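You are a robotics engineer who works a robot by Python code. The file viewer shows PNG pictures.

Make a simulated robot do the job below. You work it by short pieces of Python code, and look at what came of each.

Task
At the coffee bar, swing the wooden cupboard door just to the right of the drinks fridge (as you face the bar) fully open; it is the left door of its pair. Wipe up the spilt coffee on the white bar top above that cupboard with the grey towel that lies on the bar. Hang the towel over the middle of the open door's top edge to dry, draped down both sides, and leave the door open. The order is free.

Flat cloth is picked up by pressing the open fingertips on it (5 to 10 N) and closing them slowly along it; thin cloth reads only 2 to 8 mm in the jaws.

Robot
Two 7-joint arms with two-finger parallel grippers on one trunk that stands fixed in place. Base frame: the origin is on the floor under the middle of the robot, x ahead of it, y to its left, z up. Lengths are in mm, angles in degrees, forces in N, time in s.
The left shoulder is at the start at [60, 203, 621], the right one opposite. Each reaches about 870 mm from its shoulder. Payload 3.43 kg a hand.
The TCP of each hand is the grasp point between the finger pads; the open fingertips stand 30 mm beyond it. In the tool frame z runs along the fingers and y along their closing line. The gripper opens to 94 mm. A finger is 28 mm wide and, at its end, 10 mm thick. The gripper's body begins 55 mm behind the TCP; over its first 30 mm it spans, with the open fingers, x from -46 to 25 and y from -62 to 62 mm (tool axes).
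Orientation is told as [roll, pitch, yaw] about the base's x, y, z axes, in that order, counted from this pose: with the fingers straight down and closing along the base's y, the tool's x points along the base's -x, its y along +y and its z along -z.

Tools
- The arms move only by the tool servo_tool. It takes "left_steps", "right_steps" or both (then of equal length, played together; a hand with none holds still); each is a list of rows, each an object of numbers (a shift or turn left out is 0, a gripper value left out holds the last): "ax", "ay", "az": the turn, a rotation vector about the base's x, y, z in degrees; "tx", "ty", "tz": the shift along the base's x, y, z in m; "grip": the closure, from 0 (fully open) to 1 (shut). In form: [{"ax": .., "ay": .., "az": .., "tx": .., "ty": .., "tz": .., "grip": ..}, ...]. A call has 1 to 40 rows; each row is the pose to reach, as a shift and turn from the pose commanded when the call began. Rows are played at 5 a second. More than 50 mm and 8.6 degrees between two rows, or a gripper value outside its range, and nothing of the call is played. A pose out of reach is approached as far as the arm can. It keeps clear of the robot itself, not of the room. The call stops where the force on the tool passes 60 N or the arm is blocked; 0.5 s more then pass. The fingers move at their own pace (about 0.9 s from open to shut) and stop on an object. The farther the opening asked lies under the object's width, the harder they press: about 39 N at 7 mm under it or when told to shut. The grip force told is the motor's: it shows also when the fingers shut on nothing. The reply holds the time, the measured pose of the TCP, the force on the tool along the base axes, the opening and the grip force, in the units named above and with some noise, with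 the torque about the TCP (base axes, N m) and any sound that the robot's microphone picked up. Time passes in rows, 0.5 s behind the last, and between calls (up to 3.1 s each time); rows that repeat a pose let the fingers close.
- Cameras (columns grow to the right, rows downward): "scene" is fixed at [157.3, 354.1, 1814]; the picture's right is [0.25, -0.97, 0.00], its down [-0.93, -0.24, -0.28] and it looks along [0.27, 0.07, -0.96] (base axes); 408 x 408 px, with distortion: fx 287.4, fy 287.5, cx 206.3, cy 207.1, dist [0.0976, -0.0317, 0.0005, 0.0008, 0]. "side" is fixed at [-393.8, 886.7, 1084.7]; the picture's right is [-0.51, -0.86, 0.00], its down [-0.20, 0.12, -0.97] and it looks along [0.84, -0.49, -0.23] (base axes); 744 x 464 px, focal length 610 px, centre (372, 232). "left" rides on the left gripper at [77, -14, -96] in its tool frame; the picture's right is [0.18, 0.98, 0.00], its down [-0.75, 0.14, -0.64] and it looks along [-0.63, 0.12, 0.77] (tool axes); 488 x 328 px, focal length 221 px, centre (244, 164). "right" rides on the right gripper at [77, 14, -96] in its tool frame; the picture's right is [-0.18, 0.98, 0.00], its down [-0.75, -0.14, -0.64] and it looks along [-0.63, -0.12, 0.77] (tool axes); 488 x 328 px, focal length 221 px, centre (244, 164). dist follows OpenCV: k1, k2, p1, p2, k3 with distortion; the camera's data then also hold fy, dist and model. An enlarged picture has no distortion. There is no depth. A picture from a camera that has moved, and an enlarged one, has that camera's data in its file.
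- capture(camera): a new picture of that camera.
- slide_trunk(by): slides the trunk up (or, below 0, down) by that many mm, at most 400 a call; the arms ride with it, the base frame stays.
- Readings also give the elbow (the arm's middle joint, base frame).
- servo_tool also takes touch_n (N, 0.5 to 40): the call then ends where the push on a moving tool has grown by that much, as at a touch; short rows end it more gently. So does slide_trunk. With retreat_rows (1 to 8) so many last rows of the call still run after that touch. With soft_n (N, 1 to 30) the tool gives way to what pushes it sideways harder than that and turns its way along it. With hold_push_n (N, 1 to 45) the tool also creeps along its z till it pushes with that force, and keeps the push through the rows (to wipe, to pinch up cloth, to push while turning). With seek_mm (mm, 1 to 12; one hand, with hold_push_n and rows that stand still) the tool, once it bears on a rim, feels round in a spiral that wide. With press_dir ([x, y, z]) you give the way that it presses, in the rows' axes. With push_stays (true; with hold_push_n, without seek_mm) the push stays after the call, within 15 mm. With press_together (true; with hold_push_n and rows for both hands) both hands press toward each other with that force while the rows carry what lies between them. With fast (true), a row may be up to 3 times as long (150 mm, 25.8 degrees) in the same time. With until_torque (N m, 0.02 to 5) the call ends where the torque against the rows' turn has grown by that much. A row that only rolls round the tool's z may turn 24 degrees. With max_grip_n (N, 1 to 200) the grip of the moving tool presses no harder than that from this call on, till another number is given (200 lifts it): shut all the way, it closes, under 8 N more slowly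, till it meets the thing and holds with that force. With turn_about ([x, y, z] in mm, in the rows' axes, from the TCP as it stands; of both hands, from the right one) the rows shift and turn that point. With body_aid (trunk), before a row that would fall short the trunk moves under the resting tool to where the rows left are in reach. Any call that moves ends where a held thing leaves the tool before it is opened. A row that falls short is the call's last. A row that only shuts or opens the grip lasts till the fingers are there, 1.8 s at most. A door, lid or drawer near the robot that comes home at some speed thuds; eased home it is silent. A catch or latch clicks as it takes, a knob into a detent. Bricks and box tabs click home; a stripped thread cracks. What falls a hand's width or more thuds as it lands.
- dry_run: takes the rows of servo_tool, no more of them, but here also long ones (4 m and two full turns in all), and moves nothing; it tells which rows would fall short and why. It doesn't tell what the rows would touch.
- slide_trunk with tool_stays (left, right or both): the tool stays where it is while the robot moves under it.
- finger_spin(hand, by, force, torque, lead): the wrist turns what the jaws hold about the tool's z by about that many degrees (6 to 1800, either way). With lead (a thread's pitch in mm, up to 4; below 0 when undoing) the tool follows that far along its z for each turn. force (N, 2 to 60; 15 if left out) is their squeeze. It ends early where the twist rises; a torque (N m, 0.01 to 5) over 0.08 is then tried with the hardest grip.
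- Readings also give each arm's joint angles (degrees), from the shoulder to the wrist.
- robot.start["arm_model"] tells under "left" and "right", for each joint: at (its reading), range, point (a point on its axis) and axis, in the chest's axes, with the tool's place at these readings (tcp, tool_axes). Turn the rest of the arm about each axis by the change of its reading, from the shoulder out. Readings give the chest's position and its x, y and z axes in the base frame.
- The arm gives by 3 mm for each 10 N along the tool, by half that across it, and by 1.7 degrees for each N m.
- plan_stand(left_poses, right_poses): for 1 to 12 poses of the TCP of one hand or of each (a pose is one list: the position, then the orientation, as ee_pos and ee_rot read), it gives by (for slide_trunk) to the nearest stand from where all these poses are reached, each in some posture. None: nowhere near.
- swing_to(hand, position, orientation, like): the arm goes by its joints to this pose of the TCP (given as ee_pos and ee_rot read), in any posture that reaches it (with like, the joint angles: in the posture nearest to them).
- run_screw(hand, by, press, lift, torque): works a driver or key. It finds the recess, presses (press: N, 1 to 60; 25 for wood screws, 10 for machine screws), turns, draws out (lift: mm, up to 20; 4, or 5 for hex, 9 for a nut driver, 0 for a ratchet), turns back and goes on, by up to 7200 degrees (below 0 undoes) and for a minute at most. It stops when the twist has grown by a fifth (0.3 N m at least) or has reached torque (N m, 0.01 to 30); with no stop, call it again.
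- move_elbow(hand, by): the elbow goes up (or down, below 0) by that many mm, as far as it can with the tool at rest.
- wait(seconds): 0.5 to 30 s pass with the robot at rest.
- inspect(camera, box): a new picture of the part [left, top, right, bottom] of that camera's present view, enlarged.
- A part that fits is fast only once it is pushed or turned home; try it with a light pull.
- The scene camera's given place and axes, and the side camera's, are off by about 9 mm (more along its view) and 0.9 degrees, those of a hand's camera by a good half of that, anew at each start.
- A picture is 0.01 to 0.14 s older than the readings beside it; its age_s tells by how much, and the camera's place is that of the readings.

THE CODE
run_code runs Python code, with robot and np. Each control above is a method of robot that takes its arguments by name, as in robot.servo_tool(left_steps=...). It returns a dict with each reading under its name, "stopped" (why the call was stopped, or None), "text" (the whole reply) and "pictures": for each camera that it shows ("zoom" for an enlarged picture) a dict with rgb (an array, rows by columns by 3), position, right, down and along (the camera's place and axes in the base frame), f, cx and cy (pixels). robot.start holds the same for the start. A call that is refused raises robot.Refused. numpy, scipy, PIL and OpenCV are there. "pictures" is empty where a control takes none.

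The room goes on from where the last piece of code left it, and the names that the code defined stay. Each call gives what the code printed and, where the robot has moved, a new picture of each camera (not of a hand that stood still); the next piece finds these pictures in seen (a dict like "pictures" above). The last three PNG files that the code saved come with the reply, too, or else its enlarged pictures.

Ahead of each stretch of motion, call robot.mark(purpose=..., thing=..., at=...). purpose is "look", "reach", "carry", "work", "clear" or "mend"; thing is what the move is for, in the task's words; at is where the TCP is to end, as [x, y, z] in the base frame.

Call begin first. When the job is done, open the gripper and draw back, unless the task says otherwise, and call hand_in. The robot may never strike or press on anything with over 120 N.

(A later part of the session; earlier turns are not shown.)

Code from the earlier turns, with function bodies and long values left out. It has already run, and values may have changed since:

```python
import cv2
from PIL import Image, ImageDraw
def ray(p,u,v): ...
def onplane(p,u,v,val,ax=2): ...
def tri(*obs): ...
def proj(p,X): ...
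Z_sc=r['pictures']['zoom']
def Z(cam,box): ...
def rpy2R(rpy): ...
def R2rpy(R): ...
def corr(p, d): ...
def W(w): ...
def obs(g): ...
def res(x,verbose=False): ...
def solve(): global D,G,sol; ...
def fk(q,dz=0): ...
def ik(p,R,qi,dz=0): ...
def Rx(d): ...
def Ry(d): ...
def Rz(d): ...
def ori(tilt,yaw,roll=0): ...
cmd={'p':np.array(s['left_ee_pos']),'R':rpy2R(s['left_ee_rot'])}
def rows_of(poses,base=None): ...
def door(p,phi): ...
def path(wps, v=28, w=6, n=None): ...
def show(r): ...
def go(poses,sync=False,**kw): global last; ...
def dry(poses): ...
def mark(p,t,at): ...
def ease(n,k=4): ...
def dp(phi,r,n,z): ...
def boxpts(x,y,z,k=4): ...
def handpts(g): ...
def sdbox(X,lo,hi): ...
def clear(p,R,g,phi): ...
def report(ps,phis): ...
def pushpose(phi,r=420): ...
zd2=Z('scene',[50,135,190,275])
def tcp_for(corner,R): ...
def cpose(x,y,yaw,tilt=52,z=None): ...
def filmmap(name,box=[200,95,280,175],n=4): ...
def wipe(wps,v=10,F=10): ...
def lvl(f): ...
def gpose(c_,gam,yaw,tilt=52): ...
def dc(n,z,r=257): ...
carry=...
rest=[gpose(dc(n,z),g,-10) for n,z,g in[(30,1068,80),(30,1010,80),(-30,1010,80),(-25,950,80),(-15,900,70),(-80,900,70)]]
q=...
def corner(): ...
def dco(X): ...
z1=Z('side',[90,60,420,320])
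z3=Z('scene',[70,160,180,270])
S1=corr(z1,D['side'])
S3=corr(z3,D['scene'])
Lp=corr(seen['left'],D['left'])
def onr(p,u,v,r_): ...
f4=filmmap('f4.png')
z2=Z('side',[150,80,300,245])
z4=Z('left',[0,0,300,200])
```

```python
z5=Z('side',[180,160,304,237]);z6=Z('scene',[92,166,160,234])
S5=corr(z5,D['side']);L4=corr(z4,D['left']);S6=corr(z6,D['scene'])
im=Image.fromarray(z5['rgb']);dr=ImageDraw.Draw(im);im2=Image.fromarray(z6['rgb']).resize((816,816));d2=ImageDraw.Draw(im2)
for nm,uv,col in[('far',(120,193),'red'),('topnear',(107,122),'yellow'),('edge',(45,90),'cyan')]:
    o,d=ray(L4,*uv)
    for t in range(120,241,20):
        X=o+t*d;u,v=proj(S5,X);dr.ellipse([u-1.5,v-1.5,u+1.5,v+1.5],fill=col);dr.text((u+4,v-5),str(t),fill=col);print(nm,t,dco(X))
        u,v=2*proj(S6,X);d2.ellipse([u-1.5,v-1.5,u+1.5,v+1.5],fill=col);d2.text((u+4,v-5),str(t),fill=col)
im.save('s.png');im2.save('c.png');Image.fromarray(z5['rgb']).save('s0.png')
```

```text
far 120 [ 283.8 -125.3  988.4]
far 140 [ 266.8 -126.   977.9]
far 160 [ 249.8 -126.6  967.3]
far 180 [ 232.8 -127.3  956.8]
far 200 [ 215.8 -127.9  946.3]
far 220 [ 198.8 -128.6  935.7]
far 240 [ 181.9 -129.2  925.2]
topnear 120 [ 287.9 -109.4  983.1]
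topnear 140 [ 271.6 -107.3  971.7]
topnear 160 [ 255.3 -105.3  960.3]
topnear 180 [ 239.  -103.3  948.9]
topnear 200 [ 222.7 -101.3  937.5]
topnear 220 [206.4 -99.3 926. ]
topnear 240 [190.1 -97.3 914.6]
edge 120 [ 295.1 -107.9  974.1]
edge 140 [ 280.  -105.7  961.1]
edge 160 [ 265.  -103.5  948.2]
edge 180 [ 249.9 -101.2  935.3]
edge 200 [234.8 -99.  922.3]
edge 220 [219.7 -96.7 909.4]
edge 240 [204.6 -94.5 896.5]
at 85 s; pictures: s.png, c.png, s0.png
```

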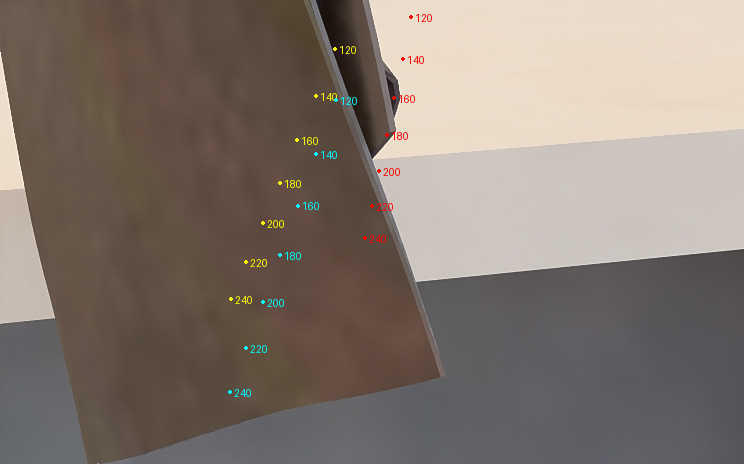

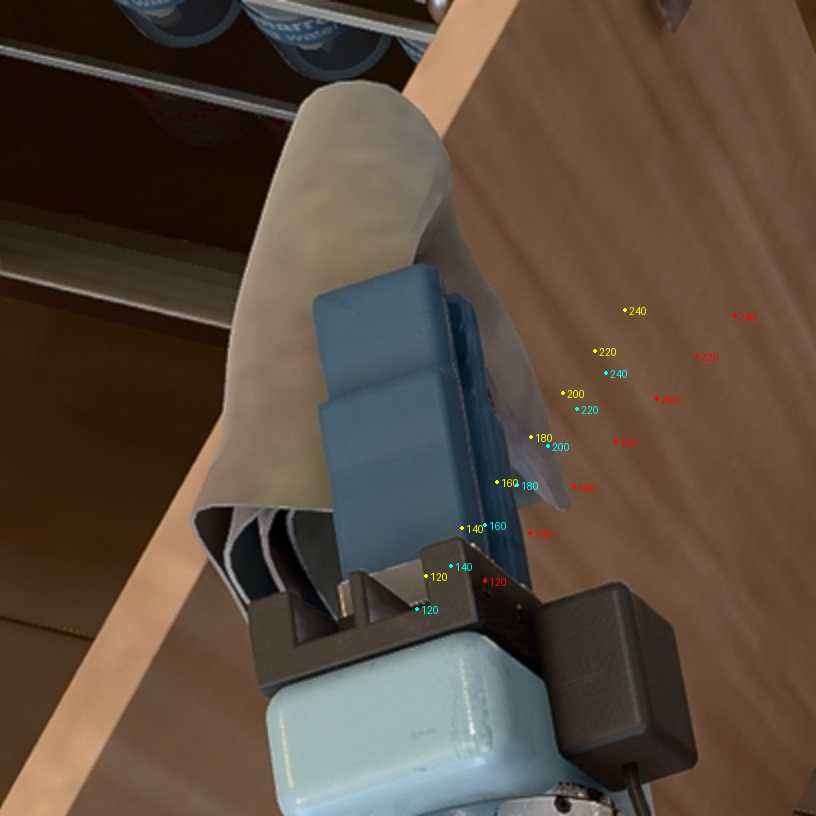

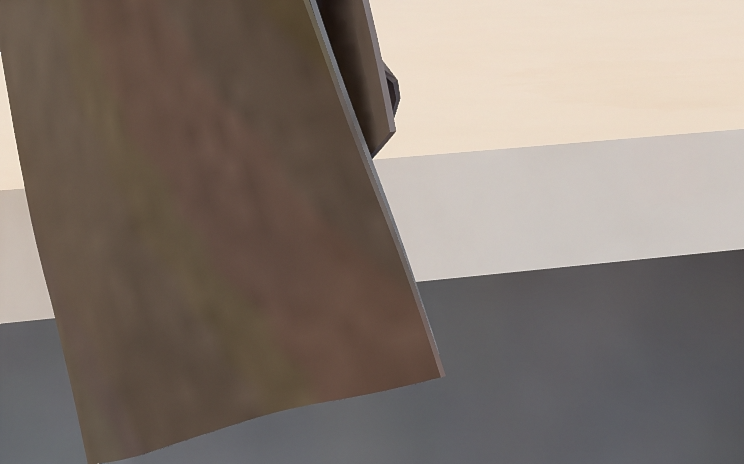

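```python
def hp(n,z,gam=80,yaw=-10,pit=0,r=250):
    R=Rz(yaw)@Ry(-pit)@Rx(gam)@ori(52,0);return tcp_for(dc(n,z,r),R),R
ps=path([hp(-30,1071,82,-17,8),hp(26,1062,84,-22,13),hp(33,1035,84,-22,13),hp(28,1008,84,-22,13)],v=13,w=3)
report(ps[::3],100)
t_=robot.dry_run(left_steps=rows_of(ps))['text'];print(len(ps),t_)
if 'every row' in t_:
    r=go(ps);print('r,n,z',dco(np.array(r['left_ee_pos'])+30*cmd['R'][:,2]+13*cmd['R'][:,0]))
    z1=Z('side',[40,110,340,330]);z3=Z('scene',[60,160,170,270])
```

```text
[ 340.  643. 1071.] 1.0 {'fing': (199, 267), 'body': (191, 303), 'cam': (179, 387), 'wrist': (215, 357)}
[ 344.  676. 1073.] 1.0 {'fing': (190, 265), 'body': (164, 301), 'cam': (154, 377), 'wrist': (182, 356)}
[ 349.  715. 1072.] 1.0 {'fing': (180, 262), 'body': (138, 296), 'cam': (137, 364), 'wrist': (150, 352)}
[ 354.  754. 1064.] 1.0 {'fing': (164, 254), 'body': (116, 288), 'cam': (121, 350), 'wrist': (122, 344)}
[ 356.  765. 1032.] 1.0 {'fing': (132, 236), 'body': (82, 278), 'cam': (92, 341), 'wrist': (88, 334)}
[ 355.  760. 1007.] 1.0 {'fing': (107, 226), 'body': (59, 274), 'cam': (66, 338), 'wrist': (65, 330)}
16 every row is in reach
t 88.8 stopped None pos [354.2, 760.5, 1007.0] rot [96.8, -12.6, -75.5] F [-0.8, 0.5, -0.4] T [-0.03, 0.05, -0.02] w 7.3 30.1 q [-63.2, -55.7, -51.4, 69.6, -41.5, 32.3, -111.9] trunk [-248.0, 2.0]
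  > left joints allow a turn about the tool's z of: [70.0, -350.0]
r,n,z [ 251.3   28.  1007.6]
at 89 s; pictures: scene, left, side, 172_zoom.png, 173_zoom.png
```

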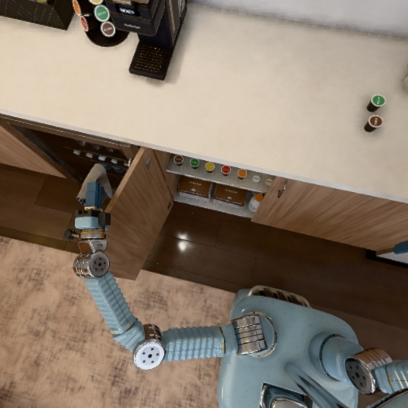

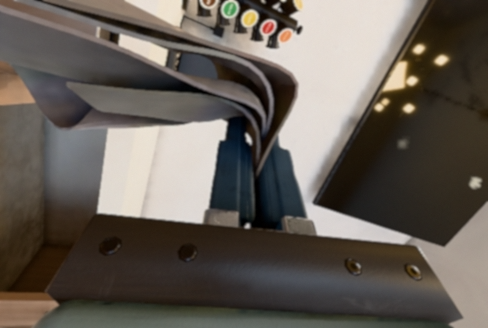

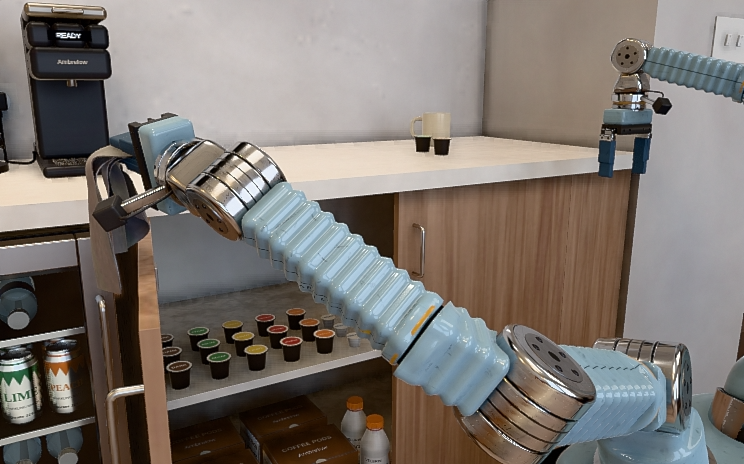

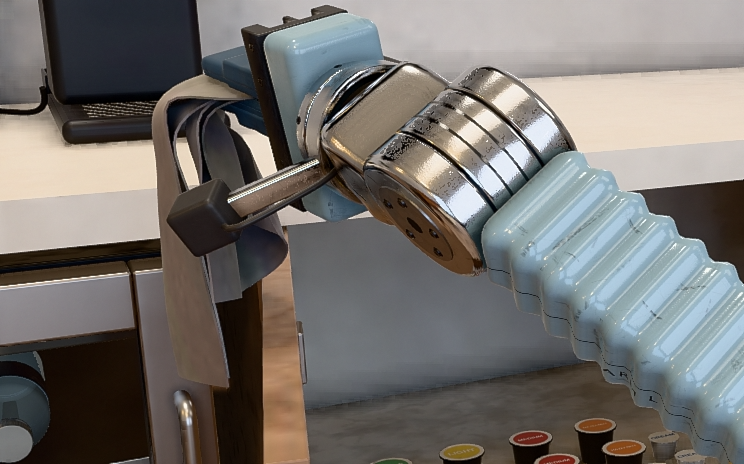

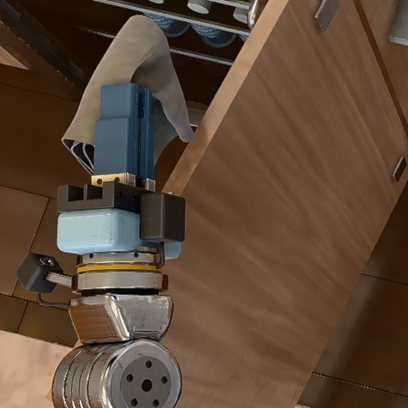

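```python
S1=corr(z1,D['side'])
for n,uv,rr in[('long near',(228,387),315),('long far',(178,375),200),('short near',(240,298),305),('short dip',(214,303),230),('short far',(287,250),230)]: print(n,onr(S1,*uv,rr),onr(S1,*uv,rr+20))
z2=Z('side',[50,190,230,302]);S2=corr(z2,D['side'])
im=Image.fromarray(z2['rgb']);dr=ImageDraw.Draw(im)
for rr in(190,250,310):
    u,v=proj(S2,dc(-9,874.5,rr));u2,v2=proj(S2,dc(9,874.5,rr));dr.line([u,v,u2,v2],fill='red');dr.text((u+4,v-5),str(rr),fill='red')
im.save('s.png')
```

```text
long near [315.   28.1 850.8] [335.   27.2 857.3]
long far [200.   60.7 824.7] [220.   59.2 830.9]
short near [305.   18.4 896.6] [325.   17.7 901.7]
short dip [230.   35.1 875.8] [250.   34.1 880.9]
short far [230.   -7.6 904.4] [250.   -7.5 908.8]
at 90 s; pictures: s.png
```

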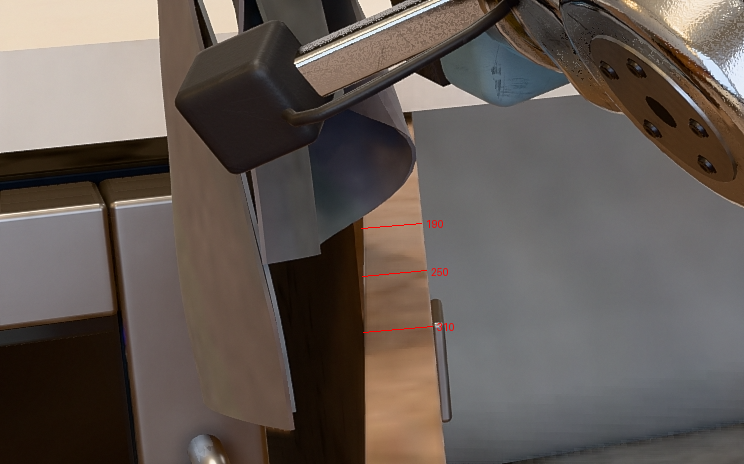

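```python
ps=path([hp(8,1004,84,-22,13),hp(-28,1002,84,-21,13)],v=9,w=3)
t_=robot.dry_run(left_steps=rows_of(ps))['text'];print(len(ps),t_)
if 'every row' in t_:
    r=go(ps);print('r,n,z',dco(np.array(r['left_ee_pos'])+30*cmd['R'][:,2]+13*cmd['R'][:,0]))
    z1=Z('side',[50,130,330,310]);z3=Z('scene',[70,160,180,270])
```

```text
9 every row is in reach
t 91.7 stopped None pos [345.6, 703.7, 999.0] rot [97.1, -12.6, -74.9] F [0.0, 0.3, 1.3] T [-0.03, 0.06, -0.04] w 7.3 30.1 q [-50.8, -55.1, -49.7, 87.0, -41.8, 21.8, -103.0] trunk [-248.0, 2.0]
  > left joints allow a turn about the tool's z of: [90.0, -360.0]
r,n,z [250.5 -29.1 999.6]
at 92 s; pictures: scene, left, side, 178_zoom.png, 179_zoom.png
```

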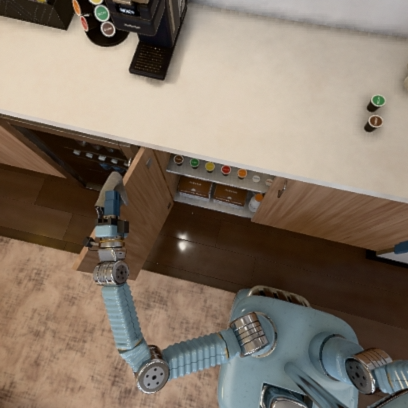

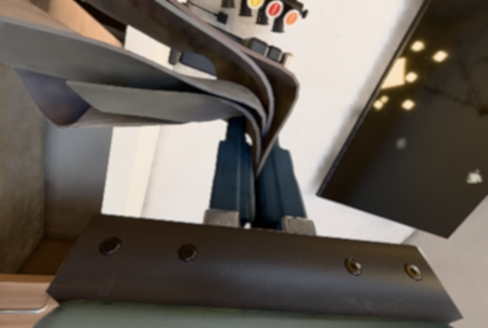

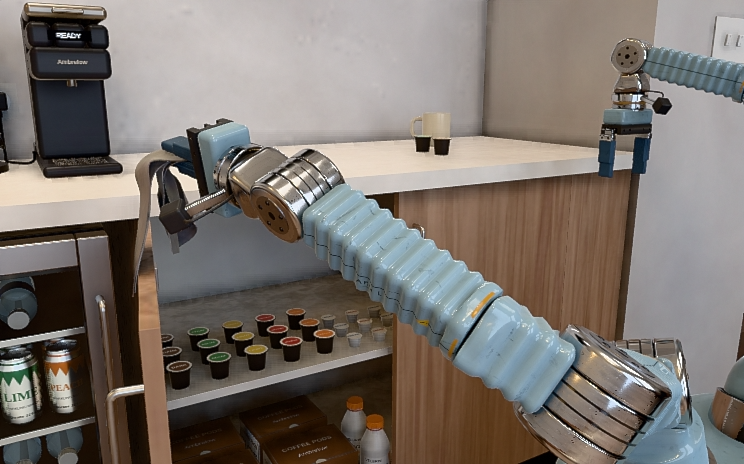

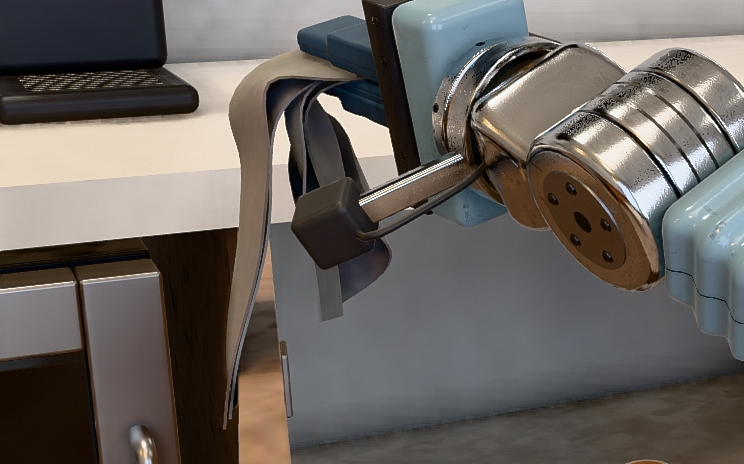

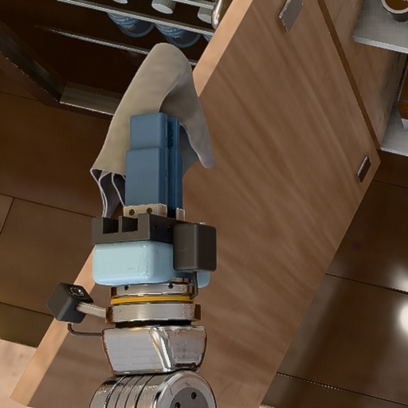

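```python
ps=path([hp(-24,975,82,-18,10,252),hp(-13,940,77,-13,4,254),hp(-12,900,72,-9,0,256)],v=8,w=2.5)
report(ps[::2]+ps[-1:],100)
t_=robot.dry_run(left_steps=rows_of(ps))['text'];print(len(ps),t_)
if 'every row' in t_ and min(min(v[0] for v in clear(P[0],P[1],.92,100).values()) for P in ps)>8:
    r=go(ps);print('r,n,z',dco(np.array(r['left_ee_pos'])+30*cmd['R'][:,2]+13*cmd['R'][:,0]))
    z1=Z('side',[40,200,320,380]);z3=Z('scene',[75,160,165,250])
```

```text
[346. 705. 999.] 1.0 {'fing': (111, 231), 'body': (79, 281), 'cam': (57, 348), 'wrist': (86, 337)}
[346. 706. 986.] 1.0 {'fing': (98, 227), 'body': (72, 280), 'cam': (48, 350), 'wrist': (81, 335)}
[346. 709. 970.] 1.0 {'fing': (82, 222), 'body': (65, 280), 'cam': (37, 352), 'wrist': (77, 334)}
[347. 715. 956.] 1.0 {'fing': (66, 218), 'body': (60, 279), 'cam': (29, 355), 'wrist': (74, 331)}
[348. 718. 940.] 1.0 {'fing': (51, 216), 'body': (60, 278), 'cam': (21, 357), 'wrist': (74, 328)}
[348. 718. 925.] 1.0 {'fing': (34, 215), 'body': (59, 276), 'cam': (16, 358), 'wrist': (76, 325)}
[348. 718. 912.] 1.0 {'fing': (20, 215), 'body': (58, 274), 'cam': (17, 358), 'wrist': (76, 323)}
[348. 718. 909.] 1.0 {'fing': (18, 215), 'body': (57, 273), 'cam': (17, 358), 'wrist': (76, 322)}
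14 every row is in reach
t 95.2 stopped None pos [346.9, 719.5, 908.1] rot [78.7, -14.2, -59.6] F [-1.0, -0.2, 0.4] T [0.02, 0.0, -0.01] w 7.4 30.6 q [-36.1, -40.7, -61.2, 95.0, -41.4, 15.4, -88.1] trunk [-248.0, 2.0]
  > left joints allow a turn about the tool's z of: [100.0, -350.0]
r,n,z [257.8 -10.7 899.2]
at 95 s; pictures: scene, left, side, 183_zoom.png, 184_zoom.png
```

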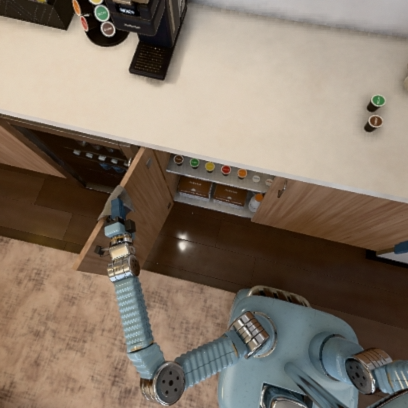

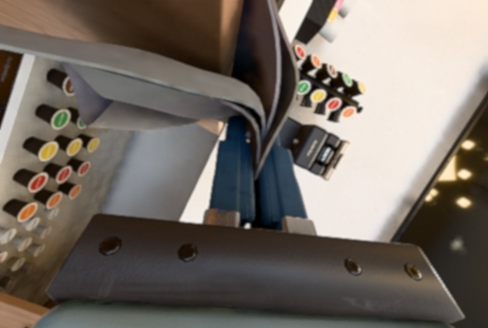

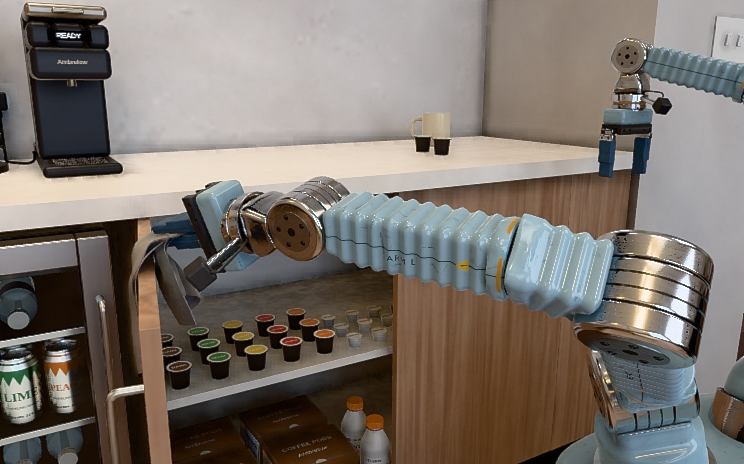

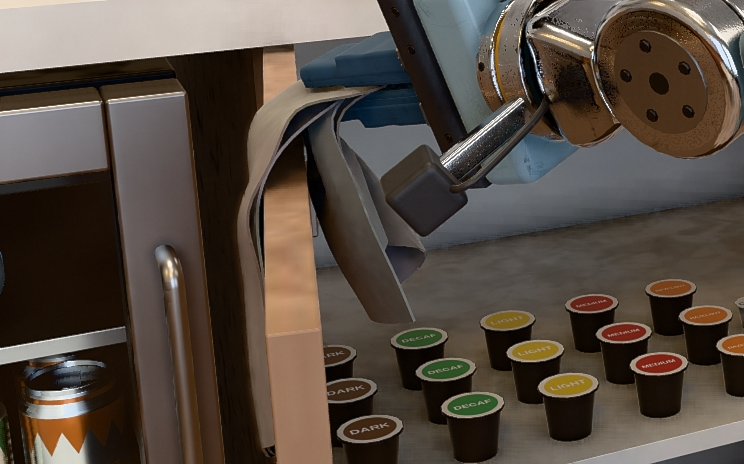

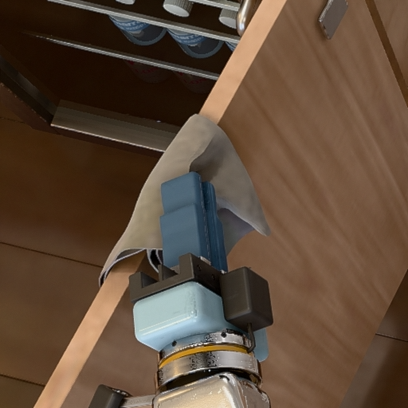

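```python
end=hp(-170,935,45,-5,0,300)
mark('clear','grey towel',end[0])
ps=[(*hp(n,z,g_,-9,0,256),g) for n,z,g_,g in[(-12.5,899,71,.86),(-13,898,70,.79),(-14,898,68,.72),(-15,898,66,.66)]]
report(ps,100)
r=go(ps)
z1=Z('side',[40,200,320,380]);z3=Z('scene',[75,160,165,250])
```

```text
[348. 718. 908.] 0.86 {'fing': (15, 214), 'body': (58, 273), 'cam': (17, 358), 'wrist': (77, 322)}
[348. 717. 908.] 0.79 {'fing': (14, 214), 'body': (58, 273), 'cam': (18, 358), 'wrist': (77, 322)}
[348. 717. 909.] 0.72 {'fing': (16, 214), 'body': (60, 274), 'cam': (20, 358), 'wrist': (79, 323)}
[348. 716. 910.] 0.66 {'fing': (18, 214), 'body': (61, 274), 'cam': (22, 359), 'wrist': (80, 323)}
t 96.6 stopped None pos [347.4, 716.5, 908.7] rot [74.7, -18.6, -58.8] F [0.1, -0.6, 0.4] T [0.0, 0.0, 0.02] w 32.2 0.1 q [-37.0, -40.3, -60.5, 92.4, -38.5, 21.4, -86.2] trunk [-248.0, 2.0]
  > left joints allow a turn about the tool's z of: [110.0, -340.0]
at 97 s; pictures: scene, left, side, 187_zoom.png, 188_zoom.png
```

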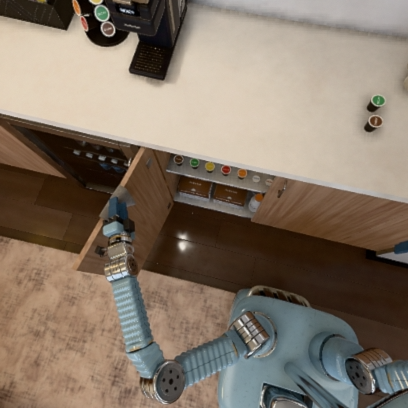

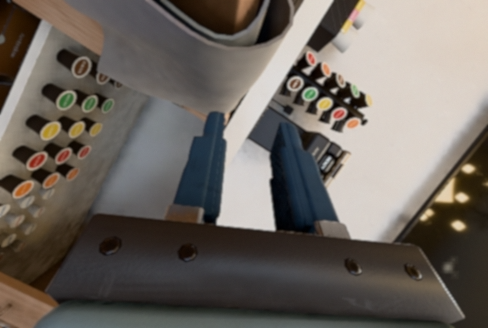

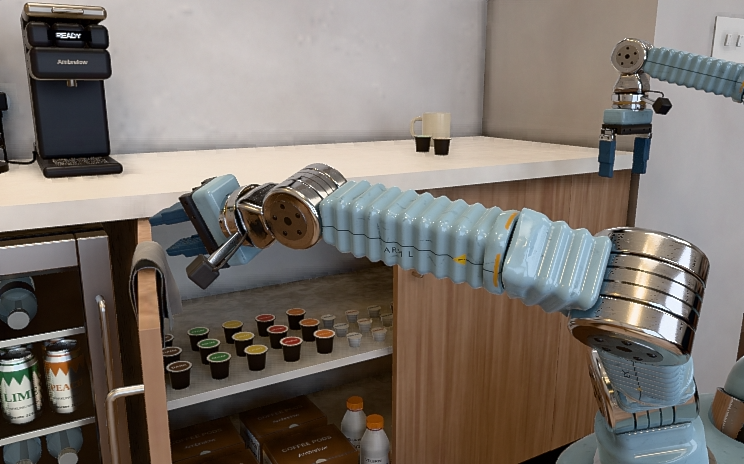

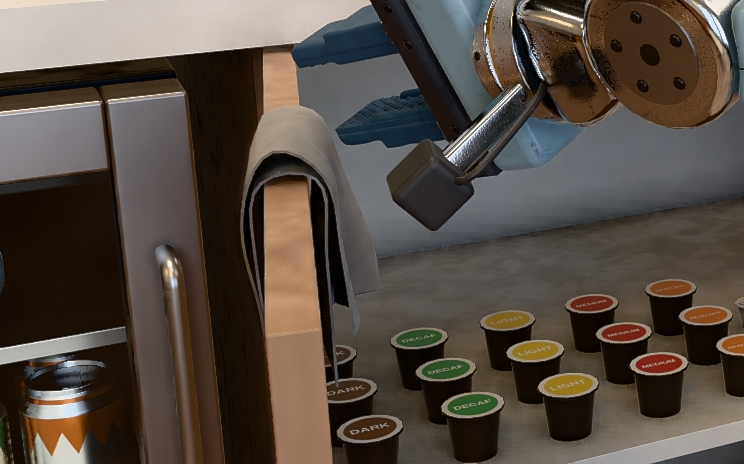

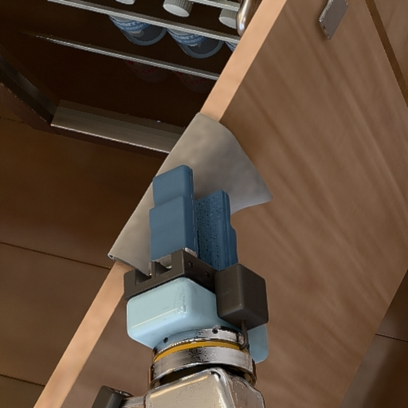

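```python
end=hp(-210,950,35,0,0,270)
mark('clear','grey towel',end[0])
ps=path([(*hp(-60,908,62,-8,0,260),.6),(*end,0.0)],v=24,w=5)
t_=robot.dry_run(left_steps=rows_of(ps))['text'];print(len(ps),t_)
if 'every row' in t_:
    r=go(ps)
    z1=Z('side',[40,205,340,405]);z3=Z('scene',[60,135,200,275])
    f5=filmmap('f5.png');print(lvl(f5))
    Image.fromarray(z1['rgb']).save('s.png');Image.fromarray(z3['rgb']).resize((816,816)).save('c.png')
```

```text
11 every row is in reach
t 99.3 stopped None pos [304.2, 533.2, 973.5] rot [48.8, -40.1, -36.6] F [-0.3, 0.0, 0.3] T [0.01, 0.0, 0.06] w 93.9 0.0 q [3.6, -37.5, -17.7, 104.2, -25.6, 43.2, -47.0] trunk [-248.0, 2.0]
  > left joints allow a turn about the tool's z of: [150.0, -280.0]
{'far': 0.0086, 'mid': 0.0037, 'near': 0.0079, 'bgfar': 0.0078, 'bgnear': 0.0092}
at 99 s; pictures: scene, left, side, f5.png, s.png, c.png
```

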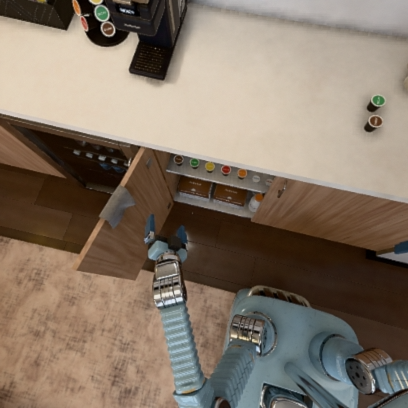

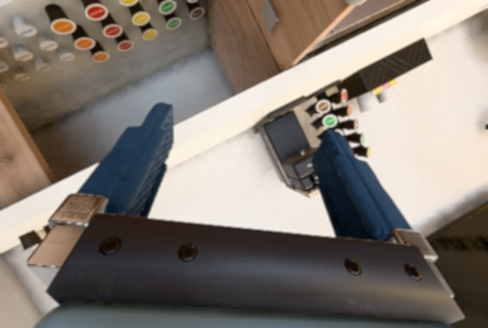

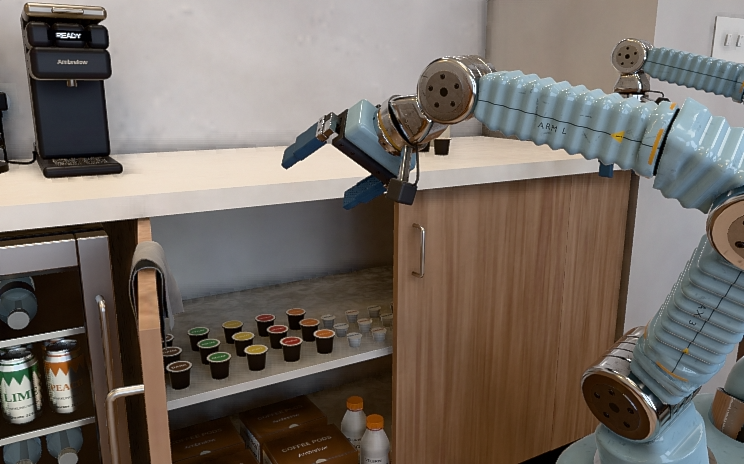

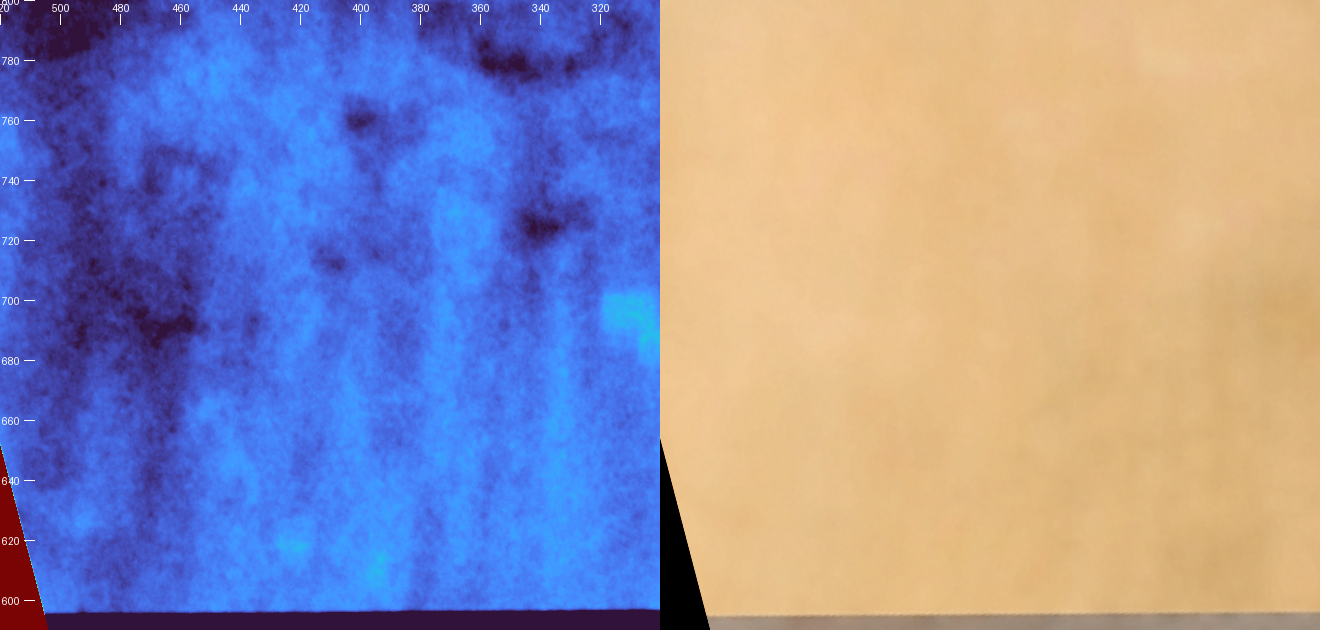

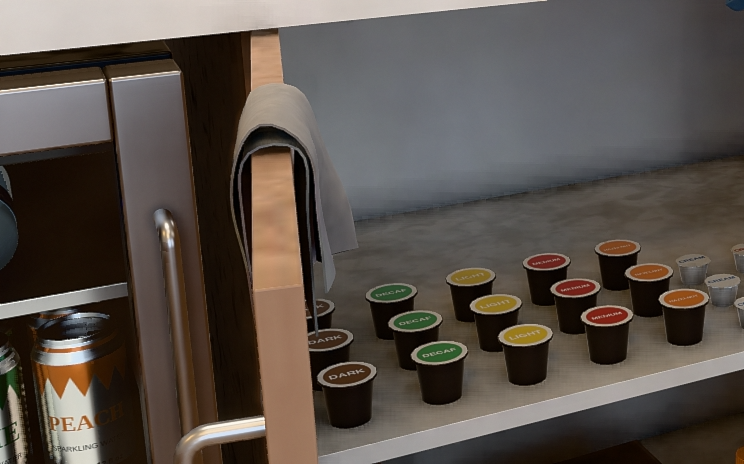

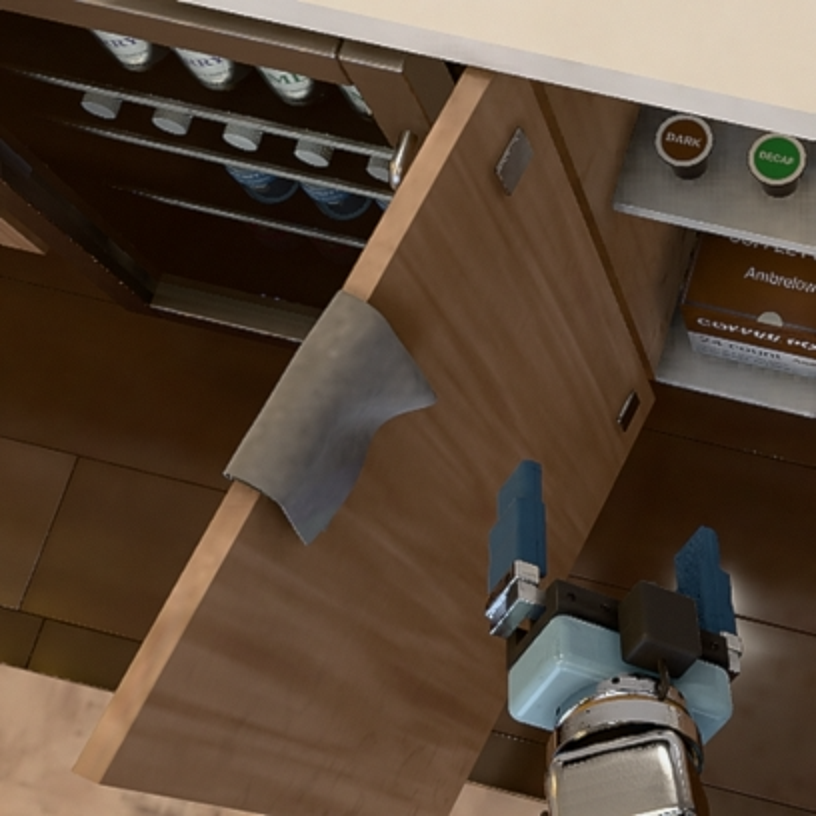

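```python
S3=corr(z3,D['scene']);S1=corr(z1,D['side'])
print('towel ends',dco(onplane(S3,176,148,882)),dco(onplane(S3,119,239,885)),'door end',dco(onplane(S3,43,388,874.5)))
print('inner hem',onr(S1,316,337,315),'outer side seen down to',onr(S1,256,305,312))
r=robot.wait(seconds=4)
z1b=Z('side',[40,205,340,405]);zb=Z('scene',[200,80,340,220]);zc=Z('scene',[50,135,190,275])
g=lambda z,b:cv2.cvtColor(z['rgb'],cv2.COLOR_RGB2GRAY)[b[1]:b[3],b[0]:b[2]].astype(np.float32)
print('towel shift px',cv2.phaseCorrelate(g(z1,(220,70,364,300)),g(z1b,(220,70,364,300))))
Image.fromarray(np.hstack([Z_sc['rgb'],zb['rgb']])).save('bar.png');Image.fromarray(np.hstack([zd2['rgb'],zc['rgb']])).save('door.png');Image.fromarray(np.hstack([z1['rgb'][:,150:450],z1b['rgb'][:,150:450]])).save('s.png')
```

```text
towel ends [194.9  -2.8 882. ] [318.9   1.9 885. ] door end [498.5  -1.4 874.5]
inner hem [315.  -13.8 775.2] outer side seen down to [312.   13.1 795.4]
towel shift px ((-0.010616663124309866, -0.01081922412292613), 0.9974393258492152)
at 103 s; pictures: scene, side, bar.png, door.png, s.png
```

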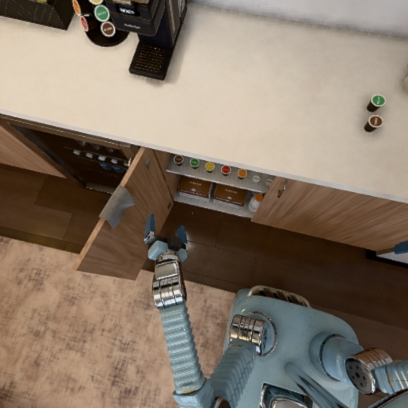

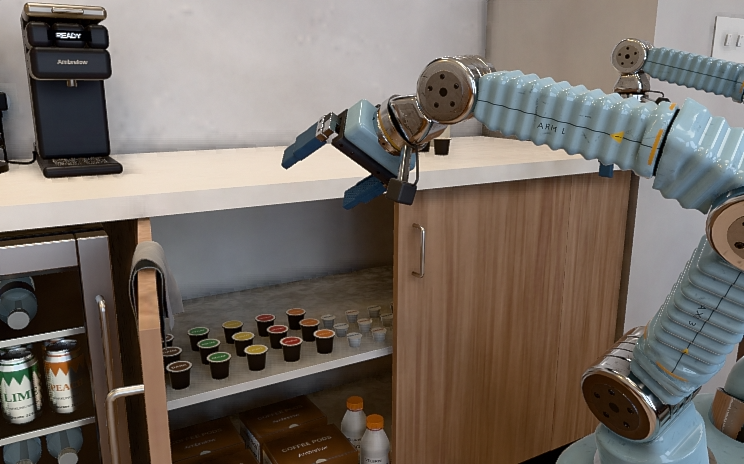

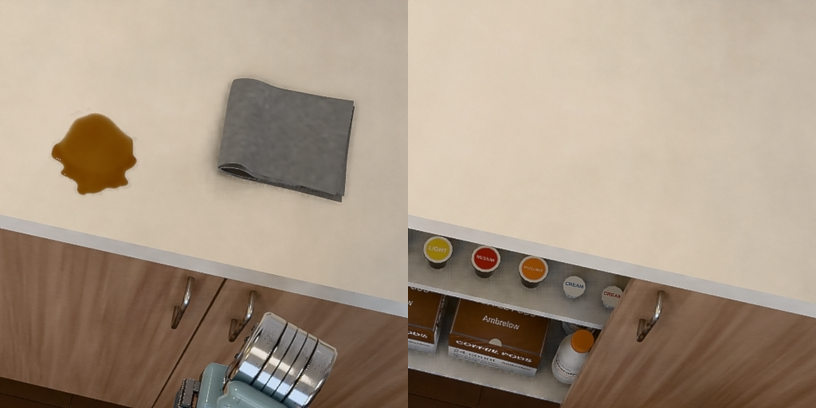

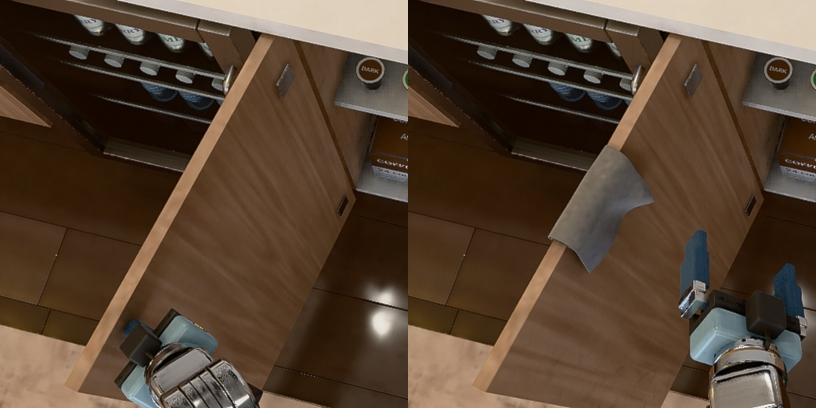

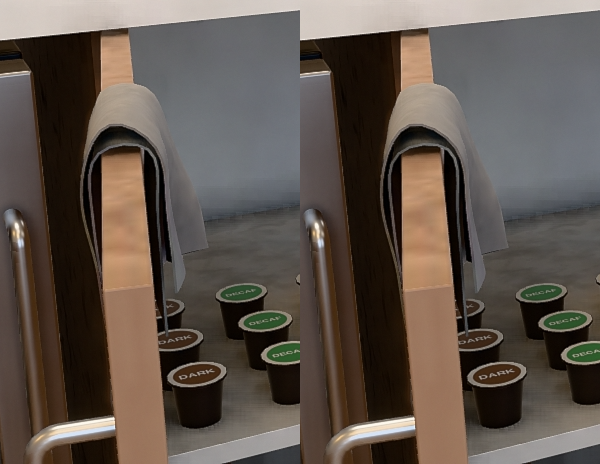

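Request:
hand_in()

```text
Handed in.
```

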